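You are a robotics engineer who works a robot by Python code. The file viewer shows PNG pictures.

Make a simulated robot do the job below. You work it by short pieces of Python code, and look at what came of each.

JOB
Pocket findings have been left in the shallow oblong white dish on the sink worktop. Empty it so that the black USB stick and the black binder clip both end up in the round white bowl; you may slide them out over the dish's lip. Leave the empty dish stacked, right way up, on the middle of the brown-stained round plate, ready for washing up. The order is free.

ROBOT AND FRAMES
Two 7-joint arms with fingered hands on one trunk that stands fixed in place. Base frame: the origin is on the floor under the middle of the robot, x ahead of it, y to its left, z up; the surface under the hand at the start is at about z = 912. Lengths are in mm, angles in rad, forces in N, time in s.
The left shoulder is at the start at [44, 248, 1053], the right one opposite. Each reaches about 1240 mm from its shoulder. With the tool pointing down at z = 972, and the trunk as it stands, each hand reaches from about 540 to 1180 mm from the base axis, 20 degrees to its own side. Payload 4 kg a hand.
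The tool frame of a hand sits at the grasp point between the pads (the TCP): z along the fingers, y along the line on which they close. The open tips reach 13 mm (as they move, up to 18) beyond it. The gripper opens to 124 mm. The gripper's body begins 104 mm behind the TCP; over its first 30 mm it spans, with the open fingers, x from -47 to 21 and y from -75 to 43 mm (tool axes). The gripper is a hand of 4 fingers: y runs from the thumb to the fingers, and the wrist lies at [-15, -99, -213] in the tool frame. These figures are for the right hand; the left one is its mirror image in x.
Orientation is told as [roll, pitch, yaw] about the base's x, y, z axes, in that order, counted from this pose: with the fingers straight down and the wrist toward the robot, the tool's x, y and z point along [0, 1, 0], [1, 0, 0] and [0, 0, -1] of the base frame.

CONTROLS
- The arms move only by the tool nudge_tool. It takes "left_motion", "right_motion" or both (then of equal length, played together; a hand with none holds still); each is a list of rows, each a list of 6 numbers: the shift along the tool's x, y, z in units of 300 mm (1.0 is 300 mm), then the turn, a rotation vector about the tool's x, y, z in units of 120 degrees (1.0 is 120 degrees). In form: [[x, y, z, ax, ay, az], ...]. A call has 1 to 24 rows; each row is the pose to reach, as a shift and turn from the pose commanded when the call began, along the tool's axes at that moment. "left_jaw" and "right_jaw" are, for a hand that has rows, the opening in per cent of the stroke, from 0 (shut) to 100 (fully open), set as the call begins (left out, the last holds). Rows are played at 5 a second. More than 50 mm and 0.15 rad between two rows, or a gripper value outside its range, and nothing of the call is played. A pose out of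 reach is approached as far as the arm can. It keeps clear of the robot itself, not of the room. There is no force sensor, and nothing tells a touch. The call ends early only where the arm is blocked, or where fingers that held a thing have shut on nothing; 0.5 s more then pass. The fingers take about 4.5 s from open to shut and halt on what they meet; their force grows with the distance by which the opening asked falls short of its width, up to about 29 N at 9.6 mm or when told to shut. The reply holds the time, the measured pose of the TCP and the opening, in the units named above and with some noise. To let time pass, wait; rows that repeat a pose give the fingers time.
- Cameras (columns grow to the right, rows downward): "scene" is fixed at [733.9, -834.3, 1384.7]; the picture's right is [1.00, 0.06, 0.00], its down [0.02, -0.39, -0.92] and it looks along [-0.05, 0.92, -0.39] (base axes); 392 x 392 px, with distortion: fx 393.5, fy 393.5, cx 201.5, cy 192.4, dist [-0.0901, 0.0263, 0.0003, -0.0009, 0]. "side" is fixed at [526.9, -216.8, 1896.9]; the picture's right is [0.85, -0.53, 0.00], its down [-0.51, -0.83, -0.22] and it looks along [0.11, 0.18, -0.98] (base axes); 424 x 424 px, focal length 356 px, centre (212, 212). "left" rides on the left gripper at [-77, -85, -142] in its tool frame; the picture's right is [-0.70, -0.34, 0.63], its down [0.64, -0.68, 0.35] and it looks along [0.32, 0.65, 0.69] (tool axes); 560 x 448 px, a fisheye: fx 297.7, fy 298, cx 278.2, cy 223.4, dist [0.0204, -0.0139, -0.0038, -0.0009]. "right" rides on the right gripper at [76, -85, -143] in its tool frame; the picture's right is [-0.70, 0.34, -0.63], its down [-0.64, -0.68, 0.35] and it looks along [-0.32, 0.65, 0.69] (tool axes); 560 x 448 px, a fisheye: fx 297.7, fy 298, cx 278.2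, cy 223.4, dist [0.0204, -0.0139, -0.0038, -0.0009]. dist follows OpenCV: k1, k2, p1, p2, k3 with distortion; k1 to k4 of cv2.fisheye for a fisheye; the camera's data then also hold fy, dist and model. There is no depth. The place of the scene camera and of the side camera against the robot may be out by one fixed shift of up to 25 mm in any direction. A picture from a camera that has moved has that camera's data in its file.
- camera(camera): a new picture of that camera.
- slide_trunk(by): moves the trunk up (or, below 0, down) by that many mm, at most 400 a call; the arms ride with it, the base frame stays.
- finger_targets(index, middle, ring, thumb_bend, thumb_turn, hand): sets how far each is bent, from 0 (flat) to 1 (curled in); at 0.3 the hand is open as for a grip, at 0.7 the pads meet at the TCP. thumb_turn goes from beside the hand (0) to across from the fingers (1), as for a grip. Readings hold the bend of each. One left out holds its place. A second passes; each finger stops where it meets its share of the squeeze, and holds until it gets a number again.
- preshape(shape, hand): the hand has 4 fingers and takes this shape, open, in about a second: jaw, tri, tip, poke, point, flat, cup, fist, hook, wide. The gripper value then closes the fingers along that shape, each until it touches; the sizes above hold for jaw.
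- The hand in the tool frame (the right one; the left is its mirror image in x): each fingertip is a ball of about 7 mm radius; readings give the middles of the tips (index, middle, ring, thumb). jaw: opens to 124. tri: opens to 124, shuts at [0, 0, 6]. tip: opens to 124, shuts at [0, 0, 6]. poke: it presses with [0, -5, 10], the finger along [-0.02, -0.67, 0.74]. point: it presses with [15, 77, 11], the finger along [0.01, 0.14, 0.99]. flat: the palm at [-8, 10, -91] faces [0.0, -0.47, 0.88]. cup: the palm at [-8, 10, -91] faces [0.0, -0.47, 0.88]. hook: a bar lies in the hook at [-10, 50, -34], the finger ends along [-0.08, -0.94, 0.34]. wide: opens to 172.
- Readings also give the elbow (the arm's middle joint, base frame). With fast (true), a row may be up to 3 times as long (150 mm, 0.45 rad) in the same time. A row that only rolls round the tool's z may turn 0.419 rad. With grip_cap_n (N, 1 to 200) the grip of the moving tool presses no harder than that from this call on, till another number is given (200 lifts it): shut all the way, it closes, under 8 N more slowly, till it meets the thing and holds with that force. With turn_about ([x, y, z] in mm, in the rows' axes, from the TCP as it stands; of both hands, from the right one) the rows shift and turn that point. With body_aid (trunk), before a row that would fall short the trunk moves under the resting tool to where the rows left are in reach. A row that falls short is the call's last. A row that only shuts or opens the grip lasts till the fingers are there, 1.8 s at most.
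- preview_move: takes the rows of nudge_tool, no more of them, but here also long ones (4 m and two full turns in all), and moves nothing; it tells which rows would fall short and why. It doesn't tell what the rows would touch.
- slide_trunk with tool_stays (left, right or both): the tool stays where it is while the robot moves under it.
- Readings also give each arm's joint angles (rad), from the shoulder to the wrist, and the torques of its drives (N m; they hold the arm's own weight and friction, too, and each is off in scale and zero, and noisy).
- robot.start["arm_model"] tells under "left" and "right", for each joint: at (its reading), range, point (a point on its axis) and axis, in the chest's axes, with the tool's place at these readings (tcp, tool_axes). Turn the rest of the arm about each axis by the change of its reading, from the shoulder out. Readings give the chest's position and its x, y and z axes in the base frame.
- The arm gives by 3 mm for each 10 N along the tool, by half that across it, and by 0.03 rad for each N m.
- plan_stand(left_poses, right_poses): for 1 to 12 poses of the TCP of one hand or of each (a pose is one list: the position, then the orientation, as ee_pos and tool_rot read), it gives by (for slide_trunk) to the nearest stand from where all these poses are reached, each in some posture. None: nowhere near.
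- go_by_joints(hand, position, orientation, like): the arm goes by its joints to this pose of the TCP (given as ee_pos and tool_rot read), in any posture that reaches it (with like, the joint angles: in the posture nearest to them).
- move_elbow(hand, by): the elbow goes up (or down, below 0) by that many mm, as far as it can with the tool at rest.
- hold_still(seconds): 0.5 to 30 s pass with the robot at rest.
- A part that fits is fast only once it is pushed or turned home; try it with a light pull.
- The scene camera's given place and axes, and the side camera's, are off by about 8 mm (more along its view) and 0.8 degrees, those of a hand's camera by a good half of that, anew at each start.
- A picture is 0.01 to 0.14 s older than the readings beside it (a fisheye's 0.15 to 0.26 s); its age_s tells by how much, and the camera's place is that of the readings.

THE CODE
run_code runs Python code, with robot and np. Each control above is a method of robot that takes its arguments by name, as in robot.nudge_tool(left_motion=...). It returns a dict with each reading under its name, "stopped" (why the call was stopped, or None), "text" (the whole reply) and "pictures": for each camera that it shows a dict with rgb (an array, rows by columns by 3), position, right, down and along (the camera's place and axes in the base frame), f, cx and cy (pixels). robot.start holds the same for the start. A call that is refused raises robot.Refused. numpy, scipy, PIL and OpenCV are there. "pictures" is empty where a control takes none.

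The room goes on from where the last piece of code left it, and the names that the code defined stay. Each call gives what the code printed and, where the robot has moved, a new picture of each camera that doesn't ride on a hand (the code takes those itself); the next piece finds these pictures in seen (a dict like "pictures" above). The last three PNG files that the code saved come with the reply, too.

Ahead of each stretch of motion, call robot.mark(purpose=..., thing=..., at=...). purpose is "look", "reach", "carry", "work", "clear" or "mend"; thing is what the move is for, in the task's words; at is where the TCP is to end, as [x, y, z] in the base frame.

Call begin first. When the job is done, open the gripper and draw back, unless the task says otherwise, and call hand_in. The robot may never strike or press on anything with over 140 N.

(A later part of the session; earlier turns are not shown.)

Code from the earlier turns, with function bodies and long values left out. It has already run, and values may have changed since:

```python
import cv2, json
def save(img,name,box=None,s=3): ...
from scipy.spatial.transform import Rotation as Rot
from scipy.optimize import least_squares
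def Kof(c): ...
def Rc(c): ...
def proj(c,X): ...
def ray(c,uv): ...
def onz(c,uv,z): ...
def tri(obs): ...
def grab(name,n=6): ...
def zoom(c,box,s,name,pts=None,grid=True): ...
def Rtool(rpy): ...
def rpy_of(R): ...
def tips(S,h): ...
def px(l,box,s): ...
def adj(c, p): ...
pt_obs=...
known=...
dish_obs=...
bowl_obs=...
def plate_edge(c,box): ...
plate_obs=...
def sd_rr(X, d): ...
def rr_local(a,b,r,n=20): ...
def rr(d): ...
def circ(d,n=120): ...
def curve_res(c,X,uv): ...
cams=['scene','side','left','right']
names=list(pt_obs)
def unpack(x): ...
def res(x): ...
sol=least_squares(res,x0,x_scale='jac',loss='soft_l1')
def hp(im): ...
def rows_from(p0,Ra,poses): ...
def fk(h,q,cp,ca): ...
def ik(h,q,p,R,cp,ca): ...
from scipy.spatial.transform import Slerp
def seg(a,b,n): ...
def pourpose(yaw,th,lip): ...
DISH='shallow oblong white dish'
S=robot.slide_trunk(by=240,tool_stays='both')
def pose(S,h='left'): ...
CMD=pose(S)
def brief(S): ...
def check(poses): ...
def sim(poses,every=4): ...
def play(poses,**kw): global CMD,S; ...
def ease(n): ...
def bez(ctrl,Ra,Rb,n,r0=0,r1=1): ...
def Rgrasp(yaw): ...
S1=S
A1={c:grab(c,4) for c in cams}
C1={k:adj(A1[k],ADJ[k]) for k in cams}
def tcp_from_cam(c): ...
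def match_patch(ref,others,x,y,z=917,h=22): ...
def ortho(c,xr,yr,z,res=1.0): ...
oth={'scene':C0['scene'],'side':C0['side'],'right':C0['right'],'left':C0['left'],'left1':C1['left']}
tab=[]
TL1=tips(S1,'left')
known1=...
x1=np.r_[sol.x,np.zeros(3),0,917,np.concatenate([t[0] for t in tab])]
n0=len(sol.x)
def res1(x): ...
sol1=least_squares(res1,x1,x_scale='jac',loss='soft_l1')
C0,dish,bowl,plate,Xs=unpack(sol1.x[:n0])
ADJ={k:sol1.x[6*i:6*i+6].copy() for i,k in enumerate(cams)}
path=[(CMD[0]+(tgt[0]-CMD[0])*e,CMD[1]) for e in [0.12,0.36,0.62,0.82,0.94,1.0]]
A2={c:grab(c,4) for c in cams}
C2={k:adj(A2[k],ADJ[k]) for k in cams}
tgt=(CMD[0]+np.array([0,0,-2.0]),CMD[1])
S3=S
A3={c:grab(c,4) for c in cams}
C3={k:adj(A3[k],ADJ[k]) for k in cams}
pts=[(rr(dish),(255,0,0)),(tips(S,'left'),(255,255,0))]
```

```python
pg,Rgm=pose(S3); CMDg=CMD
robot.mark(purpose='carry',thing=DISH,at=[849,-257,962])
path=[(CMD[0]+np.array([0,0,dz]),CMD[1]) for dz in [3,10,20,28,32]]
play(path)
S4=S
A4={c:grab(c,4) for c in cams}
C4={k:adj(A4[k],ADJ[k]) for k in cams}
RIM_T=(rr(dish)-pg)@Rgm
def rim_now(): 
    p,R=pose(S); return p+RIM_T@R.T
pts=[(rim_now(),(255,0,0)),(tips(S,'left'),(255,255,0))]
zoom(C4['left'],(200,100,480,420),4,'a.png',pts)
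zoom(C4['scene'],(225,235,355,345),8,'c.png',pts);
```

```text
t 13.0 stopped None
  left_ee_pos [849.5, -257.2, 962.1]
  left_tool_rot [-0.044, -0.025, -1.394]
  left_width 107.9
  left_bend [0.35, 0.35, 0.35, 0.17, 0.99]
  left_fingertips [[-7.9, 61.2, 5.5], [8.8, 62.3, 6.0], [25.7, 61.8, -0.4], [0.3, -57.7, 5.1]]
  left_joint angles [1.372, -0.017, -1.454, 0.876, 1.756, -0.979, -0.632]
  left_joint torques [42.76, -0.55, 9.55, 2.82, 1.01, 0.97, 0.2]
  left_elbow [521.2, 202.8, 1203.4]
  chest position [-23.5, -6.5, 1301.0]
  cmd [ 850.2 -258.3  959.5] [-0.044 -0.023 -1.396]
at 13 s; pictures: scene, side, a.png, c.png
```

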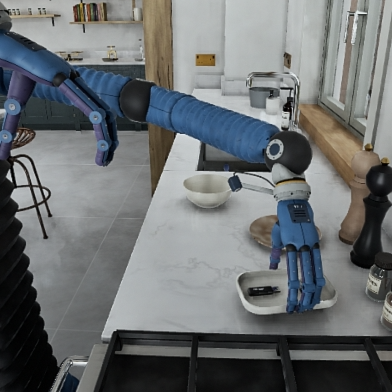

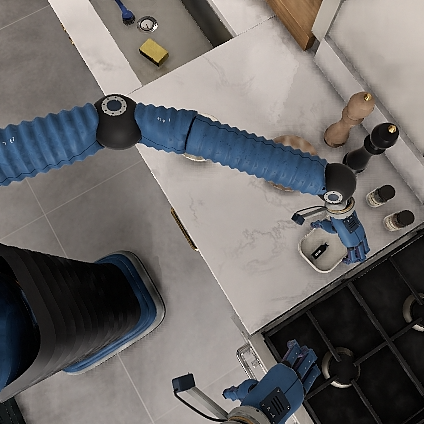

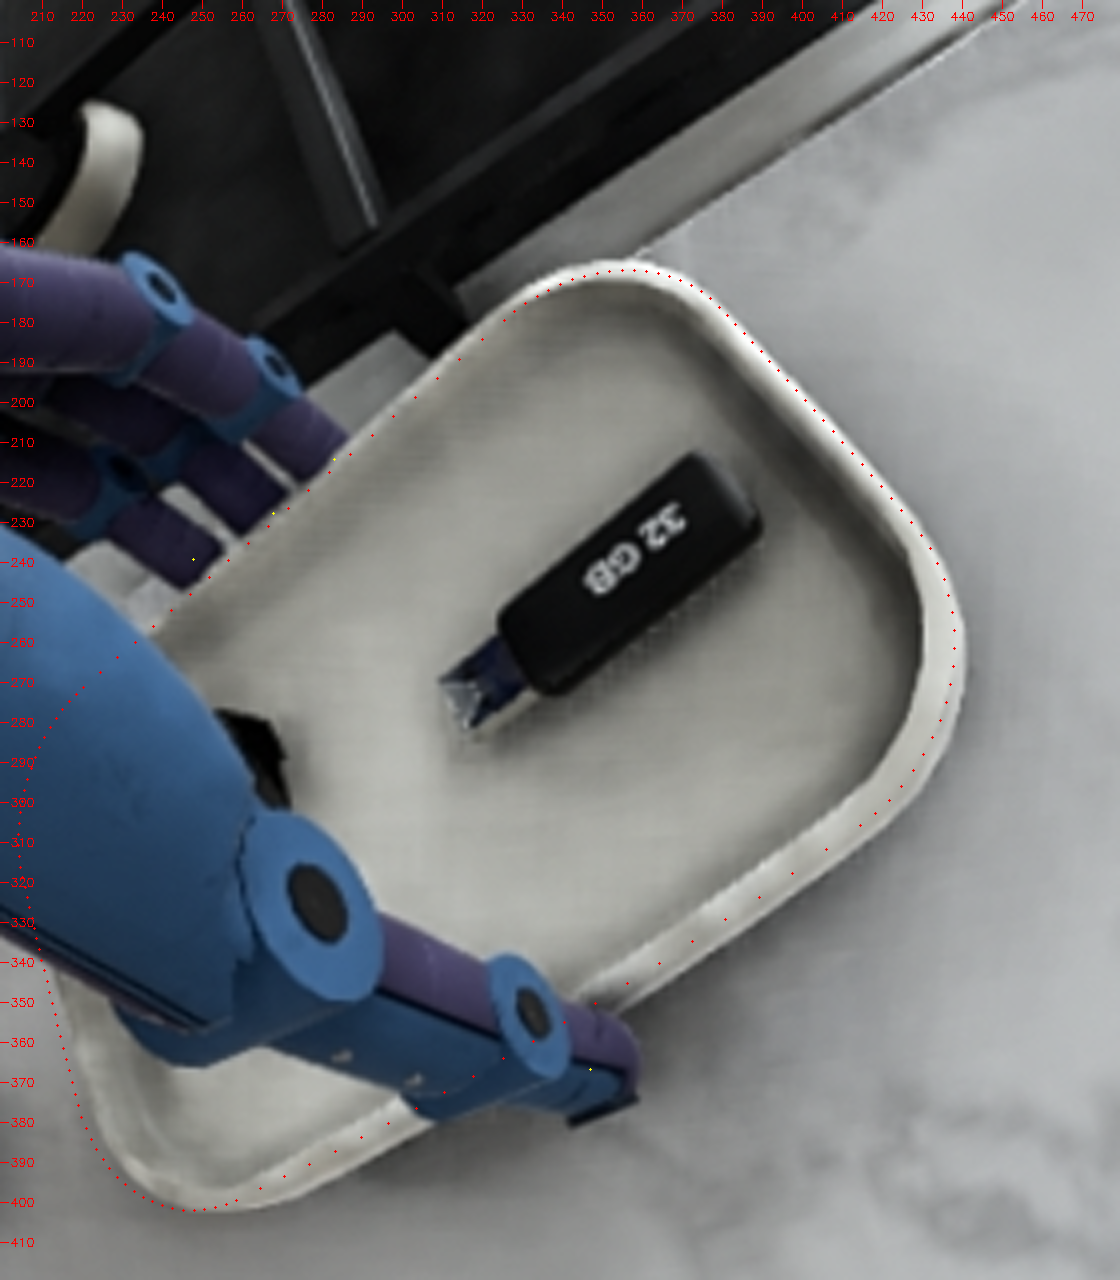

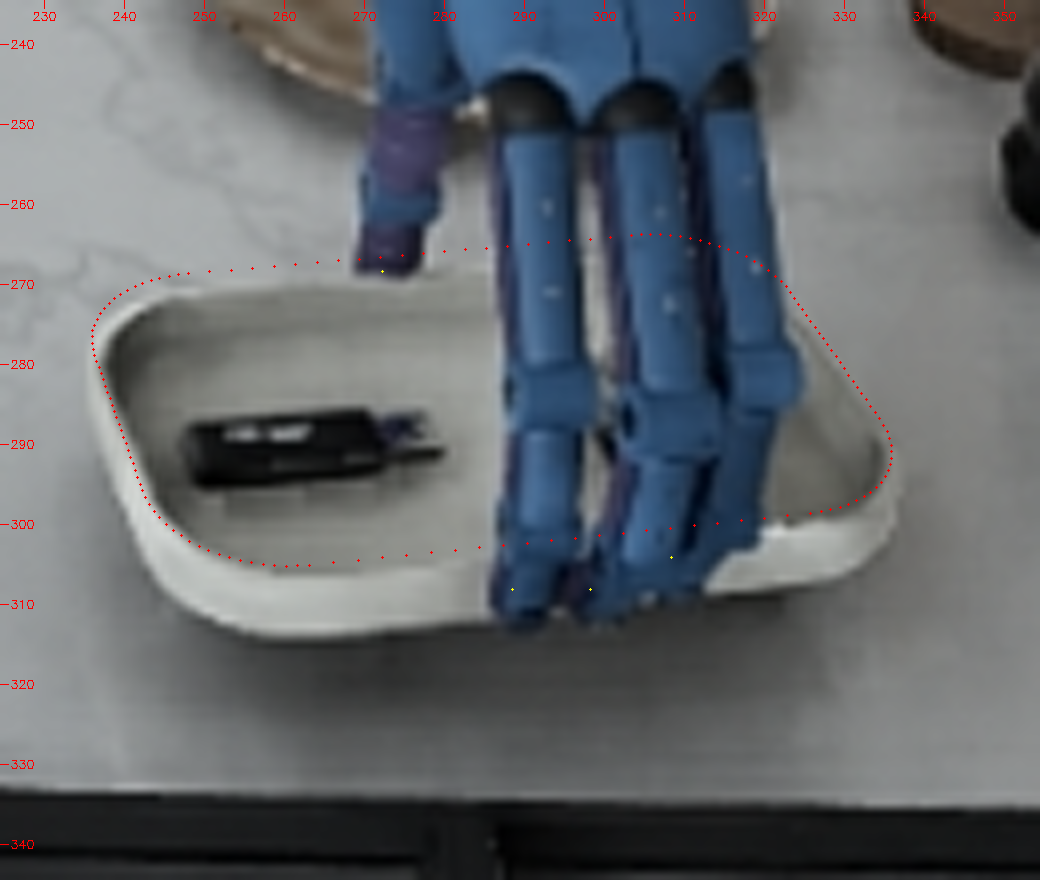

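```python
A5={c:grab(c,4) for c in cams}
C5={k:adj(A5[k],ADJ[k]) for k in cams}
d=cv2.absdiff(A5['left']['rgb'],A4['left']['rgb']); print(d.max(),d.mean())
zoom(C5['left'],(200,140,480,420),4,'a.png')
zoom(C5['right'],(150,85,260,195),9,'b.png',[(rim_now(),(255,0,0))])
zoom(C5['side'],(285,195,385,285),9,'c.png',[(rim_now(),(255,0,0))]);
```

```text
10 3.978233949829932
at 13 s; pictures: a.png, b.png, c.png
```

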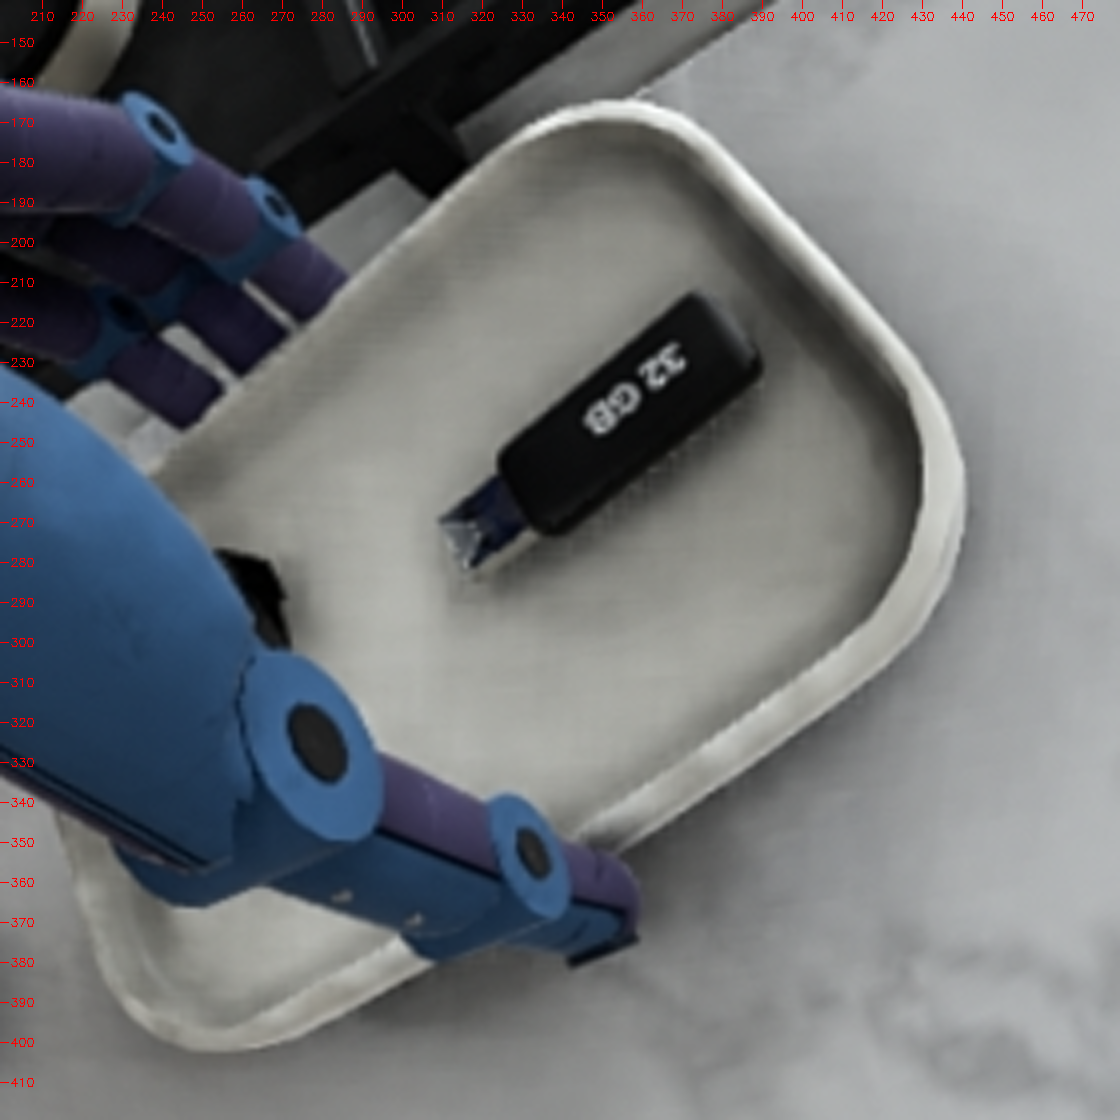

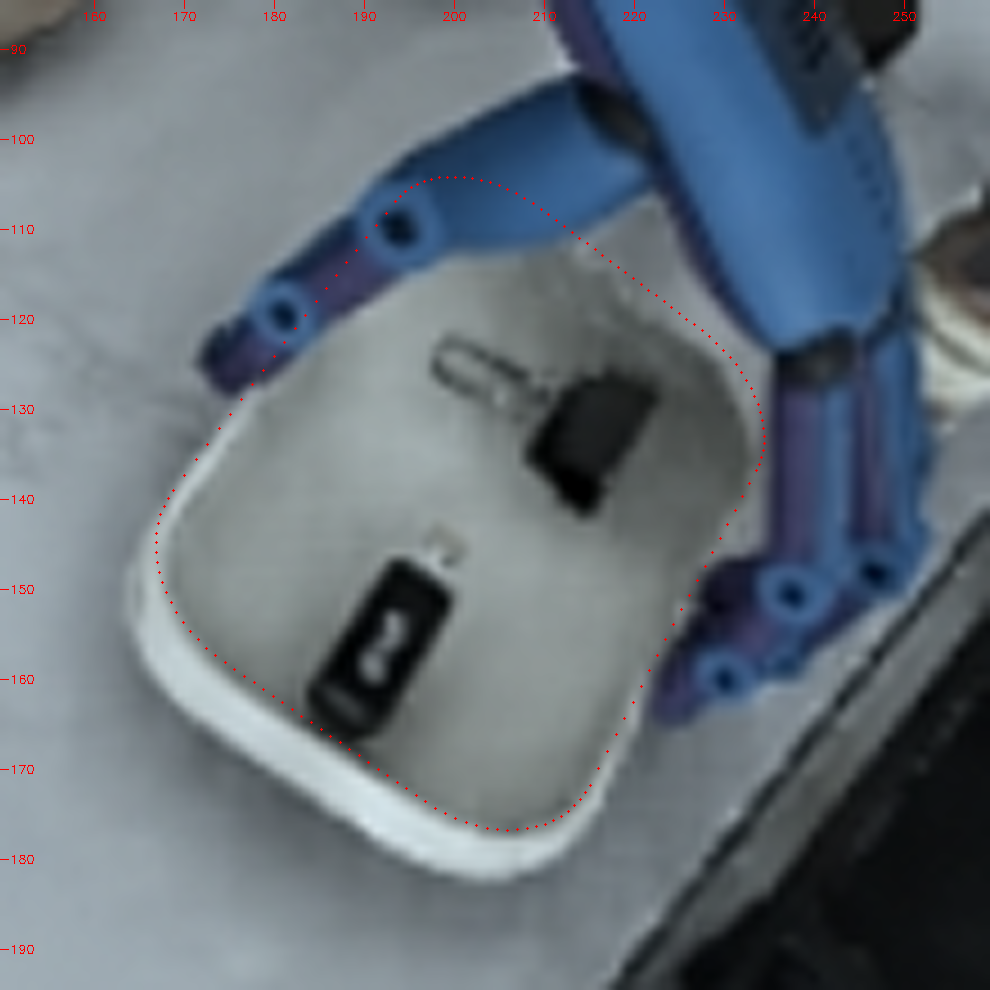

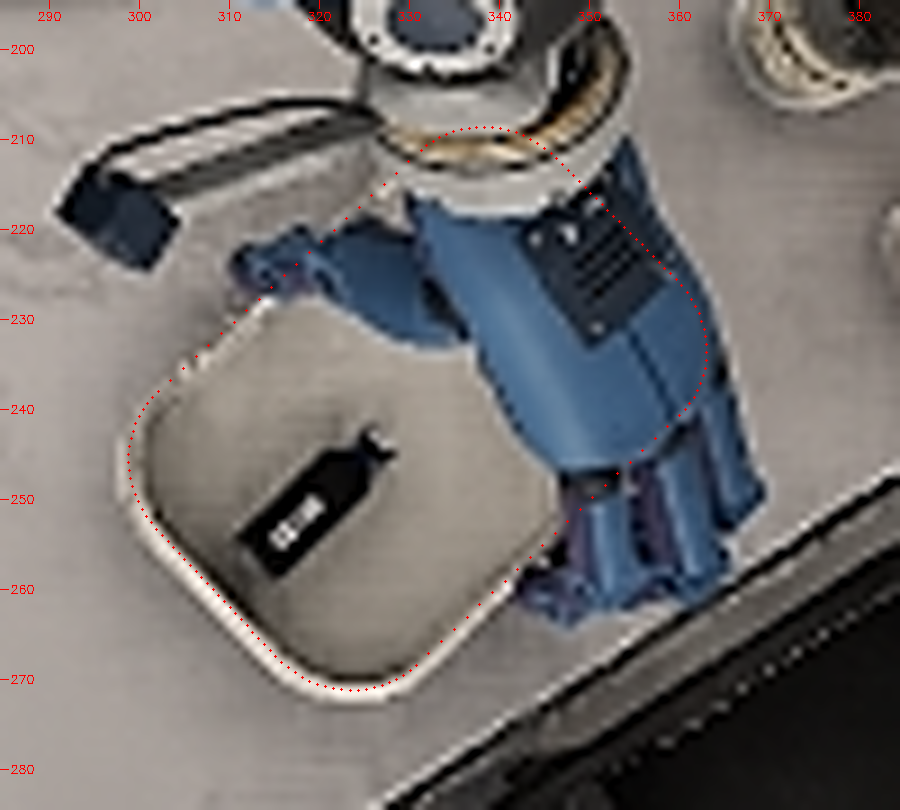

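```python
RL_=rr_local(*dish[4:7])
def fit_dish(C,obs,p0,R0_):
    def f(x):
        R=Rot.from_rotvec(x[3:]).as_matrix()@R0_; X=p0+x[:3]+RL_@R.T
        return np.concatenate([curve_res(C[k],X,uv) for k,uv in obs.items()])
    s=least_squares(f,np.zeros(6),x_scale=[1,1,1,.01,.01,.01],loss='soft_l1'); print('rms',np.sqrt((s.fun**2).mean()))
    return p0+s.x[:3],Rot.from_rotvec(s.x[3:]).as_matrix()@R0_
obs={'left':px([(180,447),(270,365),(400,243),(500,155),(560,120),(620,110),(690,135),(760,205),(850,305),(920,395),(945,480),(925,570),(870,632),(780,700),(680,768),(590,825),(370,965),(290,1015),(210,1037),(150,1015),(105,945),(80,860)],(200,140),4),
'scene':px([(100,360),(125,315),(190,292),(300,282),(470,267),(820,355),(860,410),(888,460),(860,508),(790,525),(480,560),(380,570),(290,575),(210,555),(155,505),(125,430)],(225,235),8),
'right':px([(155,560),(180,495),(235,410),(175,630),(260,697),(400,790),(500,840),(570,820),(610,750),(660,640),(750,480),(748,400)],(150,85),9),
'side':px([(135,460),(155,405),(250,315),(160,530),(240,620),(300,680),(360,693),(420,670),(500,595)],(285,195),9)}
pd,Rd=fit_dish(C5,obs,dish[:3]+[0,0,30],Rot.from_euler('z',dish[3]).as_matrix())
print(pd,np.degrees(Rot.from_matrix(Rd).as_euler('xyz')))
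print('tips in dish frame',(tips(S,'left')-pd)@Rd)
p,R=pose(S); DT_p=R.T@(pd-p); DT_R=R.T@Rd; print(DT_p,DT_R)
print(tcp_from_cam(A5['left'])[0],tcp_from_cam(A3['left'])[0],tcp_from_cam(A2['left'])[0])
```

```text
rms 0.8110182100971086
[ 855.921 -259.685  960.149] [-1.554  1.254 10.617]
tips in dish frame [[-14.469 -57.537  -3.544]
 [  2.205 -58.786  -4.419]
 [ 19.248 -58.454   1.603]
 [ -5.187  61.283  -3.051]]
[5.968 3.526 1.779] [[ 1.    -0.009 -0.022]
 [-0.009 -1.    -0.002]
 [-0.022  0.003 -1.   ]]
[ 851.847 -259.456  963.429] [ 852.144 -258.429  932.892] [ 850.746 -258.146  933.802]
at 13 s; pictures: none, as the robot has not moved
```

```python
HS=np.array([(-8,61,5,7),(9,62,6,7),(26,62,0,7),(-8,70,-9,9),(13,71,-8,9),(31,70,-13,9),(34,72,-28,9),(-8,76,-38,10),(16,78,-40,10),(37,73,-42,10),(37,60,-62,10),(-8,48,-80,12),(15,48,-80,12),(35,44,-82,12),(30,30,-95,18),(28,5,-115,20),(25,-20,-135,24),(20,-45,-158,32),(15,-65,-178,42),(15,-99,-213,48),(0,-58,5,8),(0,-52,-15,10),(0,-40,-48,12),(-77,-85,-142,25)],float)
DP=np.vstack([rr_local(dish[4]+2,dish[5]+2,dish[6]+2),rr_local(dish[4]+1,dish[5]+1,dish[6]+1)+[0,0,-8]]+[rr_local(dish[4]-s,dish[5]-s,max(dish[6]-s,1))+[0,0,-15] for s in (1,10,20,30,40,50)])
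BP=np.vstack([circ([bowl[0],bowl[1],bowl[2]-d,r],90) for d,r in [(0,71),(0,67),(10,64),(20,60),(30,54),(40,45),(50,28)]])
from scipy.spatial import cKDTree
BT=cKDTree(BP)
PHI=np.radians(22)
LIP=np.array([84,-27,0.])
def dish_pour(dyaw,th,lipz,back=22):
    Rz=Rot.from_euler('z',dyaw).as_matrix(); dloc=np.array([np.cos(PHI),-np.sin(PHI),0]); d=Rz@dloc
    Rd=Rot.from_rotvec(np.cross([0,0,1],d)*th).as_matrix()@Rz
    lip=np.array([bowl[0],bowl[1],lipz])-back*d
    return lip-Rd@LIP,Rd
def tool_of(D):
    R=D[1]@DT_R.T; return D[0]-R@DT_p,R
def clear(D):
    p,R=tool_of(D); X=D[0]+DP@D[1].T; H=p+HS[:,:3]@R.T
    return BT.query(X)[0].min(),(BT.query(H)[0]-HS[:,3]).min(),(H[:,2]-HS[:,3]).min()-920
DY=np.radians(90)
for th in [0,10,20,30,40,50,60,70,80,90,100,110,120]:
    for z in range(1030,960,-1):
        c=clear(dish_pour(DY,np.radians(th),z))
        if min(c[0],c[1]-2,c[2]-10)<10: break
    print(th,z+1,np.round(c))
for dy in [70,90,110]:
    print(dy); W=[CMD,tool_of(dish_pour(np.radians(dy),0,1008))]
    pth=seg(*W,20)+[tool_of(dish_pour(np.radians(dy),np.radians(t),990)) for t in np.linspace(6,120,20)]
    sim(pth,10)
```

```text
0 1006 [ 9. 24. 74.]
10 1002 [ 9. 27. 81.]
20 998 [10. 30. 88.]
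30 994 [10. 32. 91.]
40 990 [10. 34. 94.]
50 985 [ 9. 34. 94.]
60 981 [10. 32. 93.]
70 976 [ 9. 28. 88.]
80 972 [10. 21. 81.]
90 970 [12. 12. 72.]
100 978 [20. 11. 72.]
110 991 [31. 12. 54.]
120 1007 [44. 12. 28.]
70
   [740. -90. 985.] [ 1.48  0.45 -1.66  1.65  1.24 -0.83  0.45] 0.0 elbow [ 493.  435. 1257.] wrist [ 693.    2. 1197.]
   [ 630.   78. 1010.] [ 1.5   0.79 -1.66  2.12  0.88 -1.14  1.14] 0.0 elbow [ 401.  587. 1272.] wrist [ 545.  131. 1223.]
   [ 663.  114. 1073.] [ 1.27  0.9  -1.37  1.72  2.16 -0.91  0.51] 0.0 elbow [ 347.  630. 1208.] wrist [ 707.  311. 1195.]
   [ 727.  185. 1071.] [ 0.83  0.7  -0.95  1.26  2.86 -1.3   0.46] 0.0 elbow [ 333.  557. 1039.] wrist [783. 394. 980.]
90
   [ 758. -100.  985.] [ 1.51  0.41 -1.69  1.62  1.13 -0.87  0.7 ] 0.0 elbow [ 501.  417. 1267.] wrist [ 696.  -18. 1197.]
   [ 666.   58. 1010.] [ 1.53  0.67 -1.68  2.04  0.83 -1.34  1.49] 0.0 elbow [ 440.  539. 1280.] wrist [ 567.   78. 1223.]
   [ 684.  103. 1073.] [ 1.26  0.96 -1.38  1.85  1.81 -0.66  1.  ] 0.0 elbow [ 324.  649. 1210.] wrist [ 658.  303. 1195.]
   [ 720.  191. 1071.] [ 0.64  0.8  -0.79  1.51  2.86 -0.89  0.4 ] 0.0 elbow [ 260.  598. 1013.] wrist [700. 407. 980.]
110
   [ 778. -104.  985.] [ 1.52  0.37 -1.71  1.59  1.05 -0.92  0.9 ] 0.0 elbow [ 507.  400. 1274.] wrist [ 703.  -33. 1197.]
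   [ 706.   51. 1010.] [ 1.55  0.57 -1.7   1.92  0.86 -1.52  1.76] 0.0 elbow [ 468.  493. 1288.] wrist [ 606.   37. 1223.]
   [ 708.  100. 1073.] [ 1.27  0.98 -1.41  1.97  1.19 -0.6   1.76] 0.0 elbow [ 316.  656. 1214.] wrist [ 615.  279. 1195.]
   [ 711.  195. 1071.] [ 0.36  0.74 -0.48  1.73  2.62 -0.52  0.48] 0.0 elbow [178. 583. 944.] wrist [619. 392. 980.]
at 13 s; pictures: none, as the robot has not moved
```

```python
DY=np.radians(92)
def lipz(th): return np.interp(th,[0,20,40,60,80,90,100,110,120],[1011,1002,993,986,981,981,985,995,1010])
def PP(th): return tool_of(dish_pour(DY,np.radians(th),lipz(th)))
print(robot.preview_move(left_motion=[[float(v) for v in r] for r in rows_from(*CMD,[PP(t) for t in (0,30,60,80,100,115)])])['text'])
P0=PP(0)
Rm=Slerp([0,1],Rot.from_matrix([CMD[1],P0[1]]))(0.6).as_matrix()
pm=np.array([735,-95,975.])
path=bez([CMD[0],[810,-200,972],pm],CMD[1],Rm,12); print(check(path))
robot.mark(purpose='carry',thing=DISH,at=[float(v) for v in P0[0].round()])
play(path)
A6={c:grab(c,3) for c in cams}
C6={k:adj(A6[k],ADJ[k]) for k in cams}
def rim_now():
    p,R=pose(S); return p+(DT_p+RL_@DT_R.T)@R.T
def shift(a,b,box):
    g=lambda im:cv2.resize(im.astype(np.float32).mean(2),None,fx=5,fy=5,interpolation=cv2.INTER_CUBIC)
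    t=g(a['rgb'][box[1]:box[3],box[0]:box[2]]); im=g(b['rgb'][box[1]-8:box[3]+8,box[0]-8:box[2]+8])
    _,v,_,l=cv2.minMaxLoc(cv2.matchTemplate(im,t,cv2.TM_CCOEFF_NORMED)); return round(v,2),l[0]/5-8,l[1]/5-8
print([shift(A5['left'],A6['left'],b) for b in [(330,210,395,270),(335,160,385,185),(410,235,445,300),(225,375,280,405)]])
zoom(C6['left'],(200,140,480,420),4,'a.png',[(rim_now(),(255,0,0))])
zoom(C6['scene'],(150,130,300,280),6,'b.png',[(rim_now(),(255,0,0))]);
```

```text
every row is in reach
left fingertips at the last pose, as now bent (base frame): [[769.0, 156.0, 1078.0], [761.0, 151.0, 1064.0], [755.0, 151.0, 1048.0], [667.0, 209.0, 1110.0]]
[np.float64(24.844800130193416), 0.10570762029658991]
t 15.9 stopped None
  left_ee_pos [735.6, -92.6, 978.1]
  left_tool_rot [-0.031, -0.003, -0.543]
  left_width 107.3
  left_bend [0.35, 0.35, 0.36, 0.16, 0.99]
  left_fingertips [[-7.9, 61.2, 5.5], [9.6, 61.4, 4.9], [25.7, 60.9, 0.2], [0.5, -58.9, 4.5]]
  left_joint angles [1.515, 0.424, -1.705, 1.723, 0.981, -0.965, 0.974]
  left_joint torques [37.62, 0.15, 15.01, 0.59, -0.58, 0.87, 0.18]
  left_elbow [497.9, 428.4, 1268.8]
  chest position [-23.7, -3.8, 1300.6]
  cmd [735. -95. 975.] [-0.035 -0.004 -0.543]
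[(0.99, 0.40000000000000036, 0.8000000000000007), (0.85, 0.1999999999999993, 0.1999999999999993), (0.95, 0.5999999999999996, 1.1999999999999993), (0.15, -8.0, -8.0)]
at 16 s; pictures: scene, side, a.png, b.png
```

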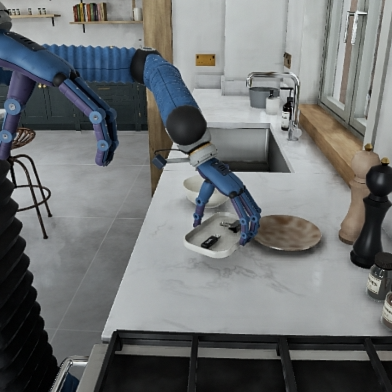

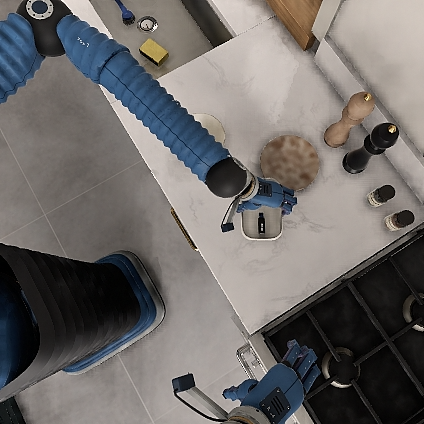

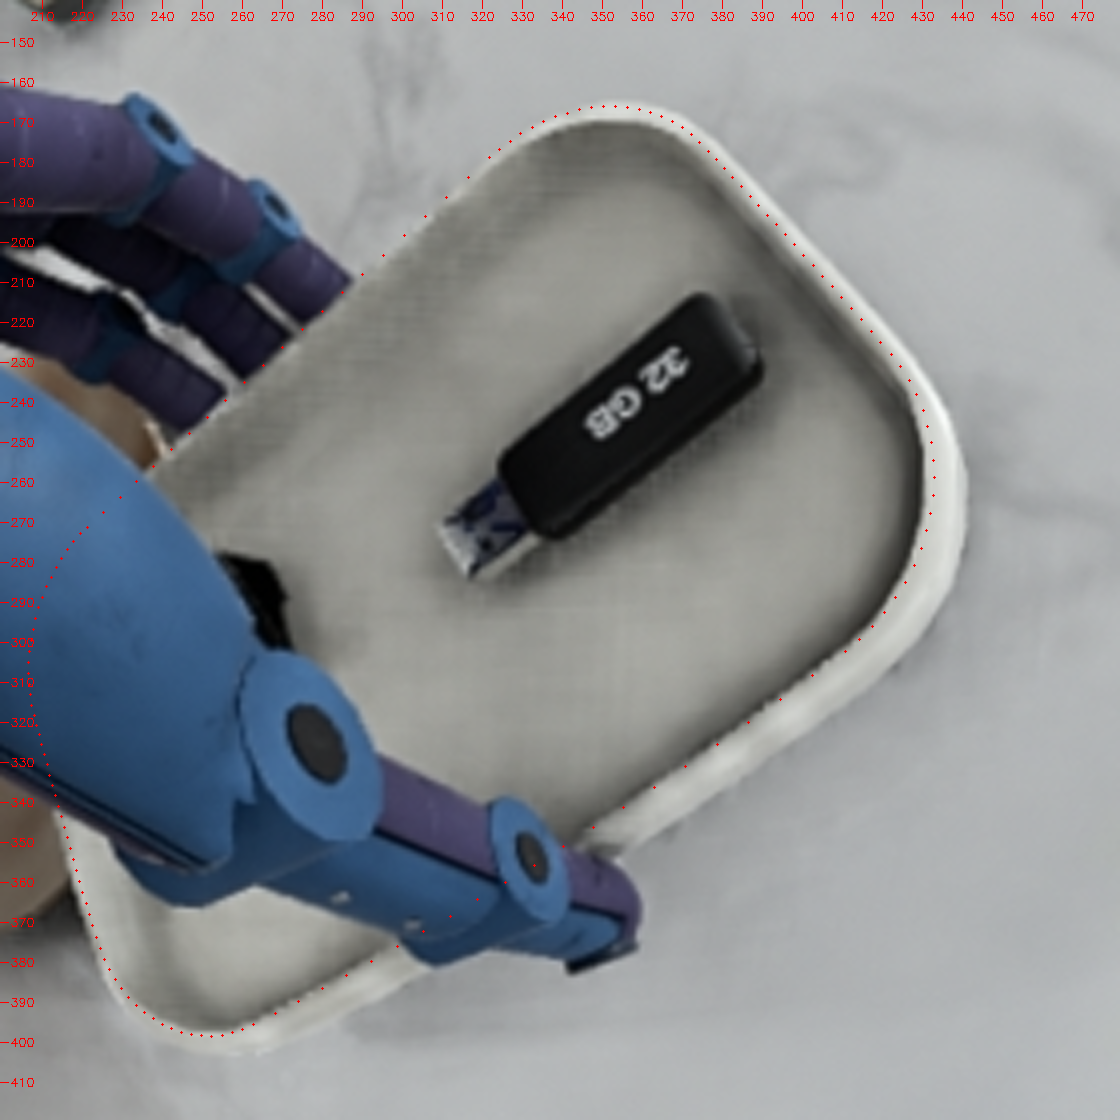

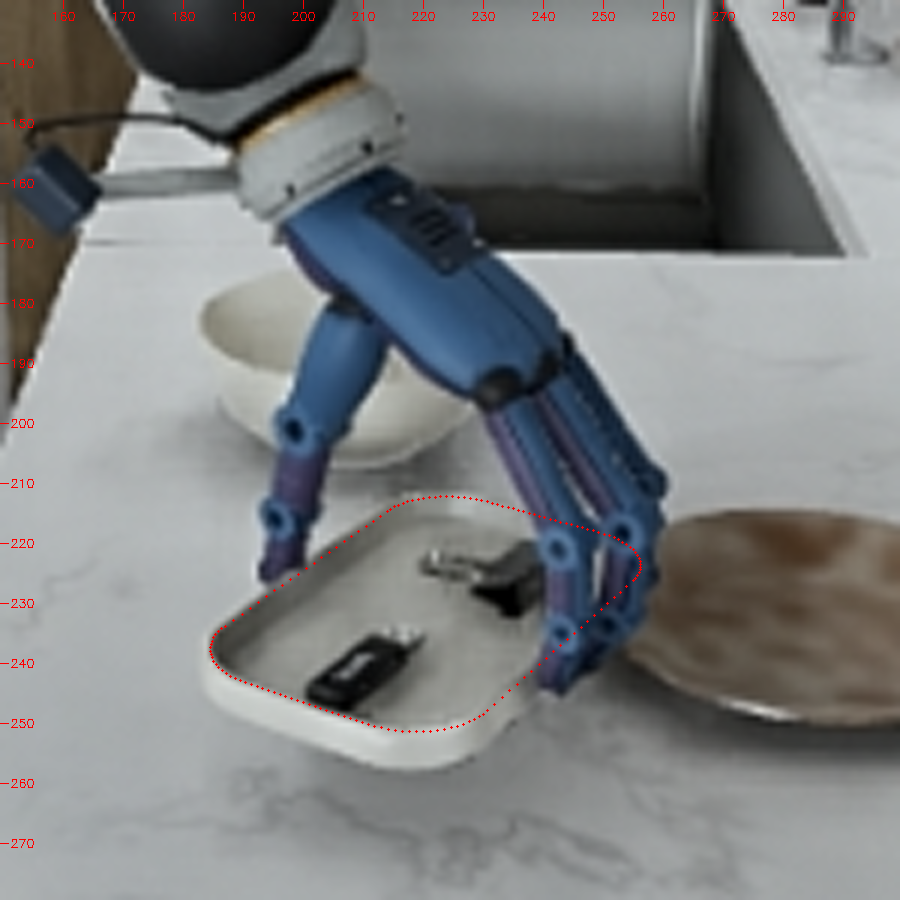

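```python
OFF=np.array([0.3,2,2.7])
def cm(T): return T[0]-OFF,T[1]
def dish_of(T): return T[0]+OFF+T[1]@DT_p,T[1]@DT_R
Pe=cm(PP(5))
path=bez([CMD[0],[722,-70,1020],[690,0,1022],Pe[0]],CMD[1],Pe[1],12); print(check(path))
cl=np.array([clear(dish_of(T)) for T in path]); print(cl[:,0].round())
assert cl.min()>9
play(path)
A7={c:grab(c,3) for c in cams}
C7={k:adj(A7[k],ADJ[k]) for k in cams}
print([shift(A5['left'],A7['left'],b) for b in [(330,210,395,270),(410,235,445,300)]])
pts=[(rim_now(),(255,0,0)),(circ(bowl),(0,255,0))]
zoom(C7['left'],(0,0,560,448),2,'a.png',pts)
zoom(C7['scene'],(140,100,280,240),6,'b.png',pts)
zoom(C7['side'],(150,90,280,220),6,'c.png',pts);
```

```text
[np.float64(21.87681268836914), 0.07104100196946801]
[99. 93. 82. 68. 52. 35. 23. 18. 17. 16. 16. 15.]
t 18.6 stopped None
  left_ee_pos [667.6, 56.4, 1019.3]
  left_tool_rot [-0.104, 0.032, 0.025]
  left_width 107.5
  left_bend [0.35, 0.35, 0.36, 0.15, 0.98]
  left_fingertips [[-7.9, 61.2, 5.5], [10.2, 61.1, 4.9], [25.7, 60.9, 0.2], [0.5, -58.9, 4.5]]
  left_joint angles [1.539, 0.695, -1.67, 2.046, 0.881, -1.297, 1.532]
  left_joint torques [33.17, 3.31, 13.55, 0.87, -0.88, 0.67, 0.19]
  left_elbow [431.6, 551.2, 1288.2]
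  chest position [-24.2, -1.2, 1301.5]
  cmd [ 669.6   54.9 1016.2] [-0.104  0.034  0.024]
[(0.98, 0.1999999999999993, 0.40000000000000036), (0.91, 0.5999999999999996, 0.8000000000000007)]
at 19 s; pictures: scene, side, a.png, b.png, c.png
```

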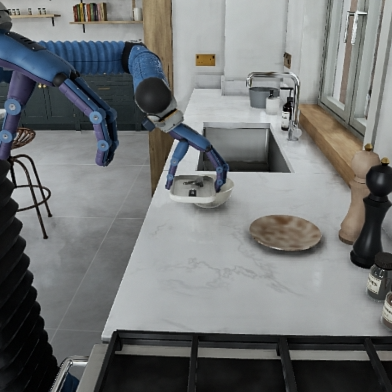

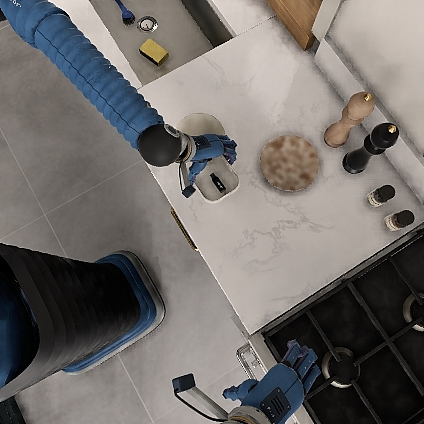

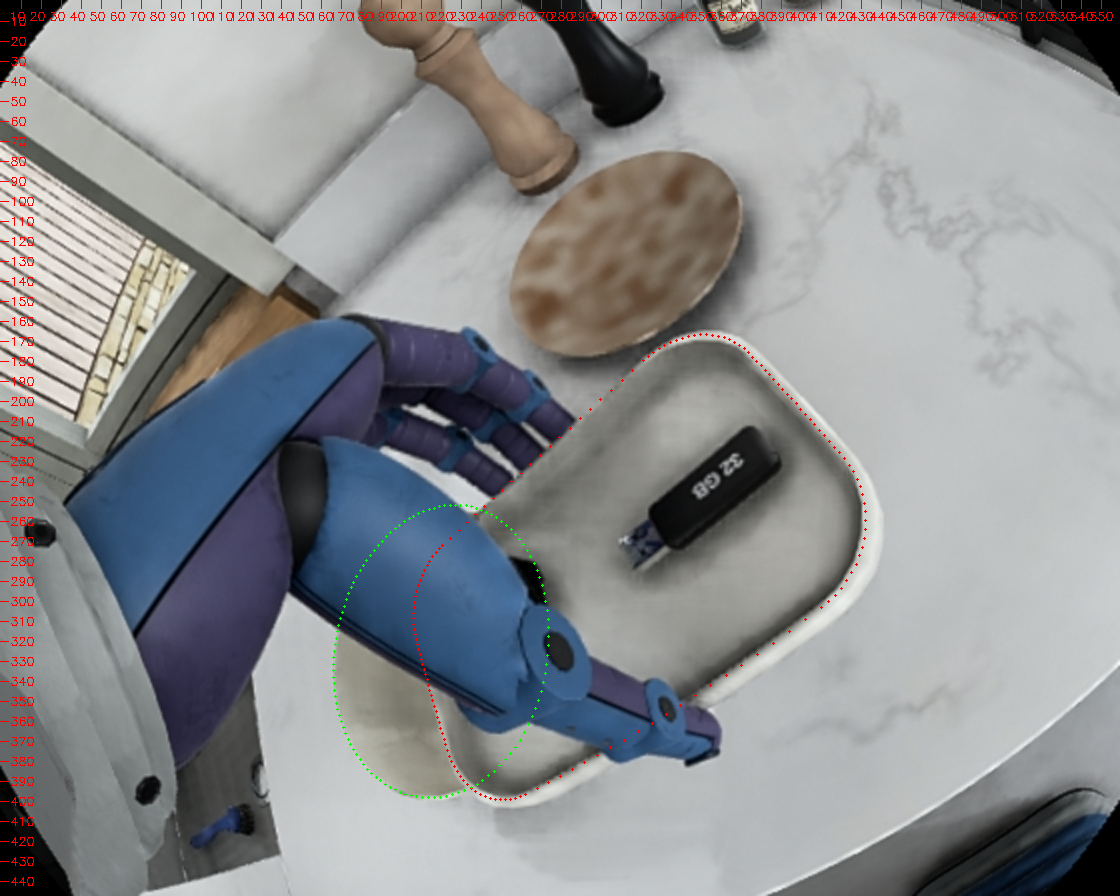

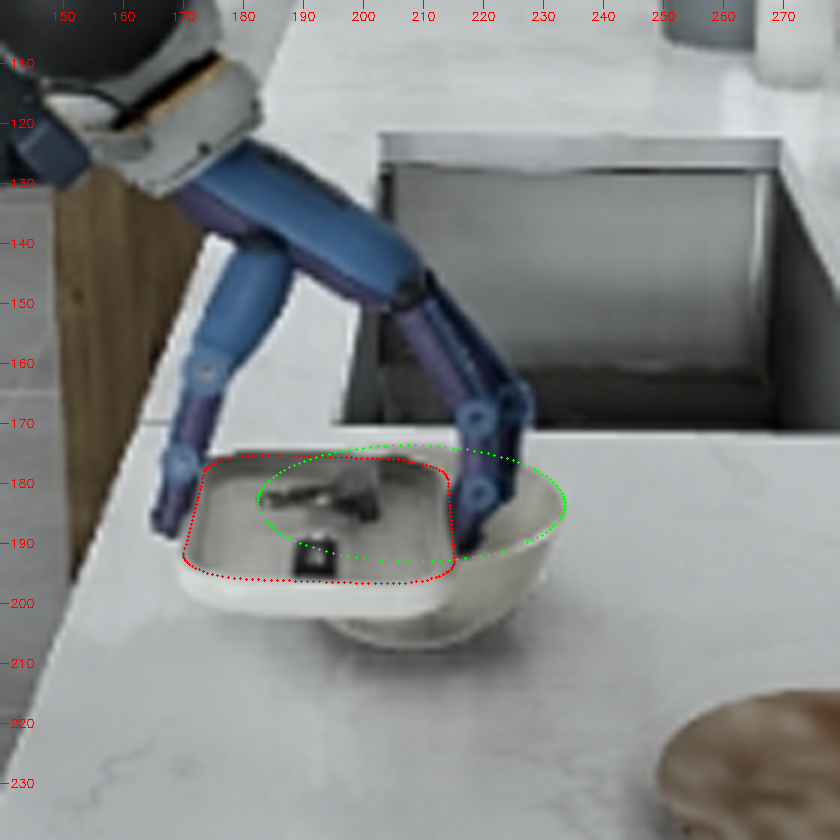

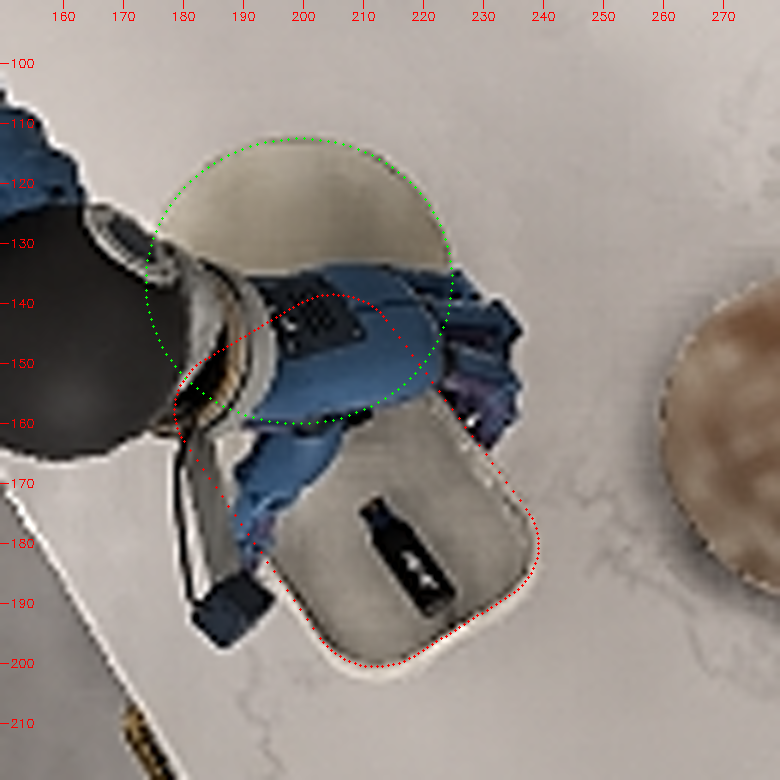

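```python
ths=[7,10,13,16,18.5,21,23.5,26,28.5,31,33.5,36,39,42,45,48,51,54,56]
path=[cm(PP(t)) for t in ths]; print(check(path))
robot.mark(purpose='work',thing='black USB stick and black binder clip, out of the dish into the round white bowl',at=[float(v) for v in PP(110)[0].round()])
play(path)
def look(n=3):
    A={c:grab(c,n) for c in cams}; return {k:adj(A[k],ADJ[k]) for k in cams}
C8=look()
pts=[(rim_now(),(255,0,0)),(circ(bowl),(0,255,0))]
zoom(C8['left'],(0,0,560,448),2,'a.png',pts,grid=False)
zoom(C8['scene'],(140,80,280,220),6,'b.png',pts)
zoom(C8['side'],(140,70,270,200),6,'c.png',pts);
```

```text
[np.float64(4.423713173012428), 0.05235987755983002]
t 23.2 stopped None
  left_ee_pos [684.2, 97.3, 1067.1]
  left_tool_rot [-0.967, 0.312, -0.136]
  left_width 107.5
  left_bend [0.35, 0.35, 0.36, 0.15, 0.98]
  left_fingertips [[-7.5, 59.9, 5.5], [10.2, 61.1, 4.9], [26.6, 60.4, 1.4], [0.5, -58.9, 4.5]]
  left_joint angles [1.304, 0.956, -1.422, 1.899, 1.646, -0.665, 1.154]
  left_joint torques [30.77, 6.46, 13.69, 3.23, 0.19, 1.65, 0.5]
  left_elbow [329.2, 652.2, 1221.9]
  chest position [-24.8, -1.0, 1300.0]
  cmd [ 684.2   95.1 1064.4] [-0.967  0.31  -0.134]
at 23 s; pictures: scene, side, a.png, b.png, c.png
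```

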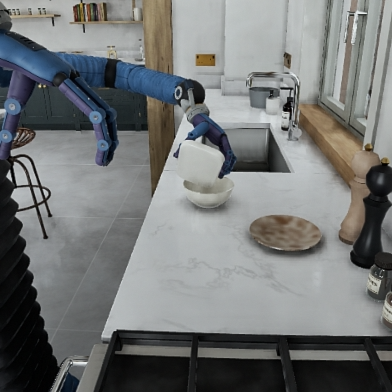

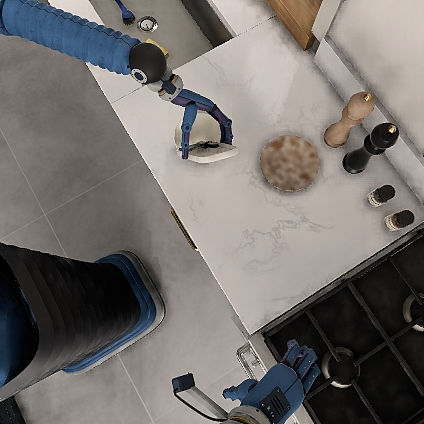

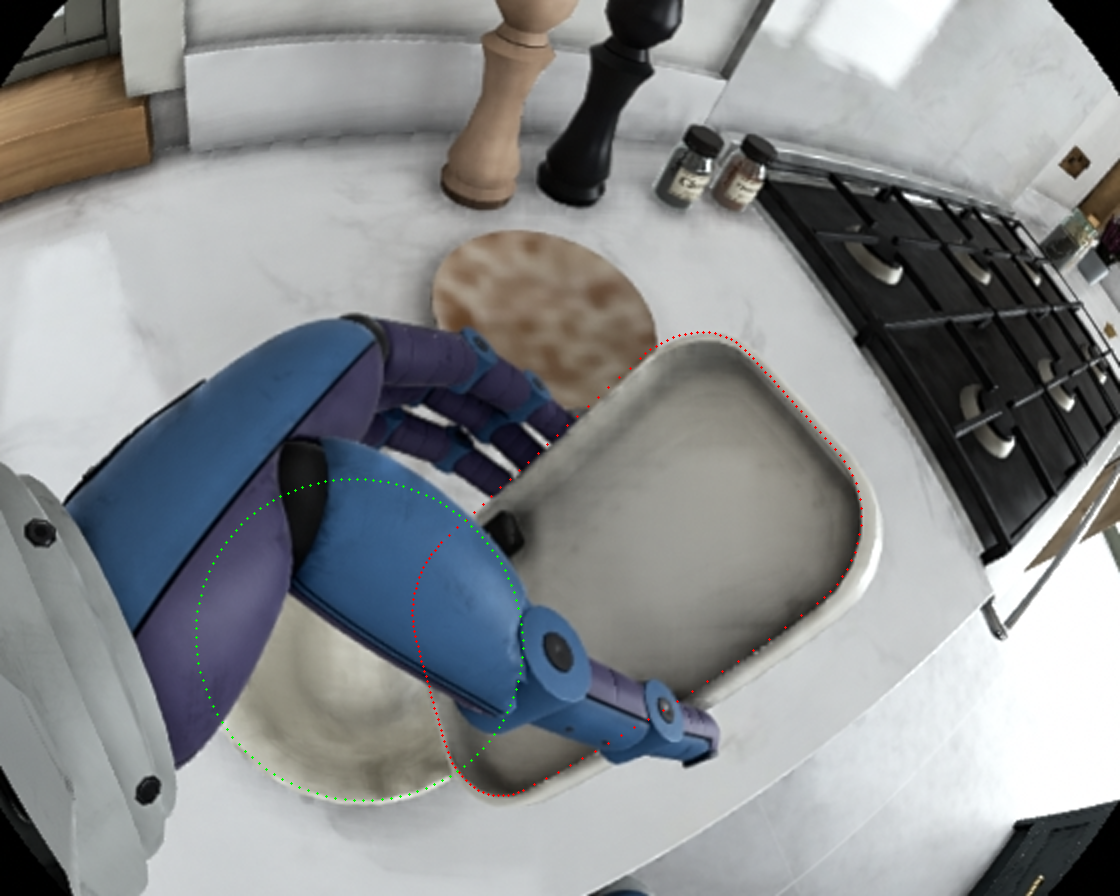

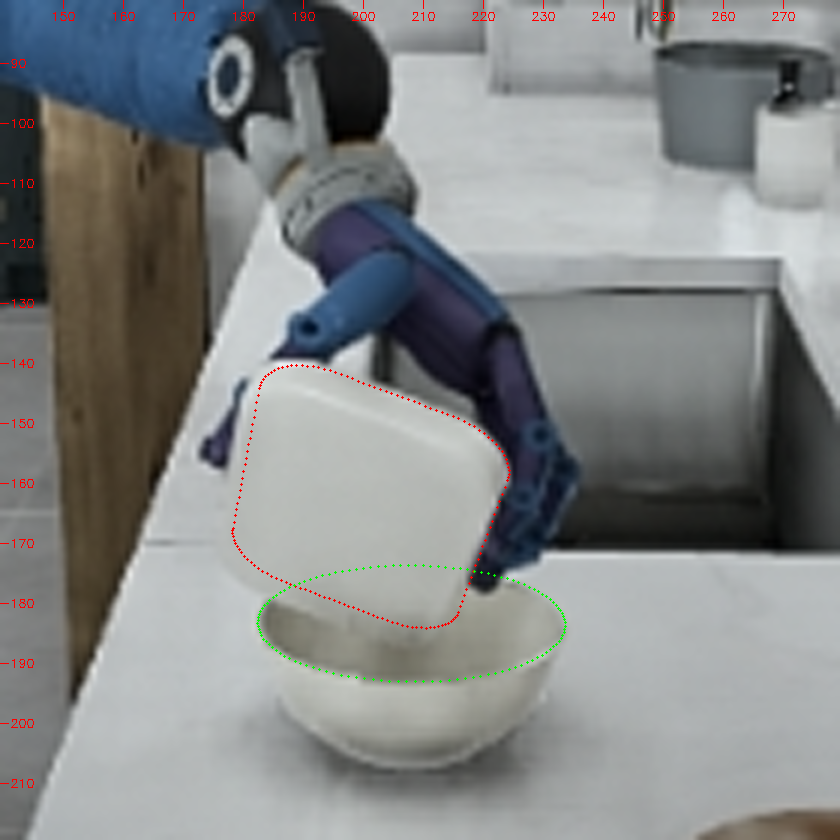

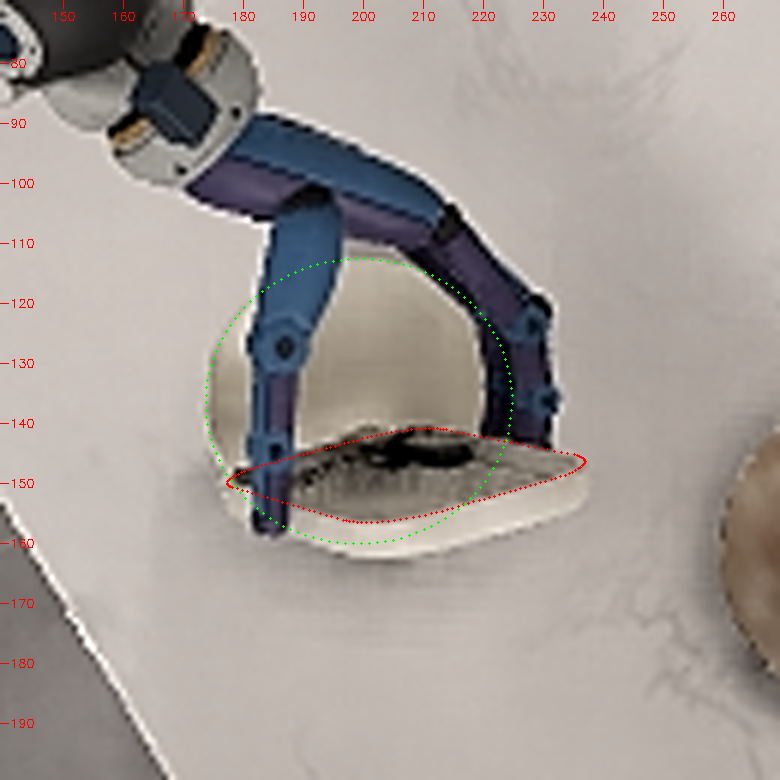

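```python
ths=[58,61,64,67,70,73,76,79,82,85,88,91,94,97,99]
path=[cm(PP(t)) for t in ths]; print(check(path)); print(np.array([clear(dish_of(T)) for T in path]).min(0))
play(path)
C9=look()
pts=[(rim_now(),(255,0,0)),(circ(bowl),(0,255,0))]
zoom(C9['left'],(0,0,560,448),2,'a.png',pts,grid=False)
zoom(C9['scene'],(140,80,280,220),6,'b.png',pts)
zoom(C9['side'],(140,50,270,180),6,'c.png',pts);
```

```text
[np.float64(5.0322562661331895), 0.05235987755983041]
[15.171 19.688 80.224]
t 26.7 stopped None
  left_ee_pos [706.8, 160.7, 1077.0]
  left_tool_rot [-1.763, 0.369, -0.413]
  left_width 107.5
  left_bend [0.35, 0.35, 0.36, 0.15, 0.99]
  left_fingertips [[-8.2, 61.0, 5.3], [10.2, 61.1, 4.9], [26.6, 60.4, 1.4], [0.5, -58.9, 4.5]]
  left_joint angles [0.763, 0.895, -0.897, 1.662, 2.531, -0.731, 0.531]
  left_joint torques [29.51, 19.19, 12.43, 5.84, 1.23, 0.37, 0.42]
  left_elbow [265.0, 634.7, 1067.3]
  chest position [-24.5, -1.5, 1300.3]
  cmd [ 707.6  159.2 1075.2] [-1.763  0.37  -0.413]
at 27 s; pictures: scene, side, a.png, b.png, c.png
```

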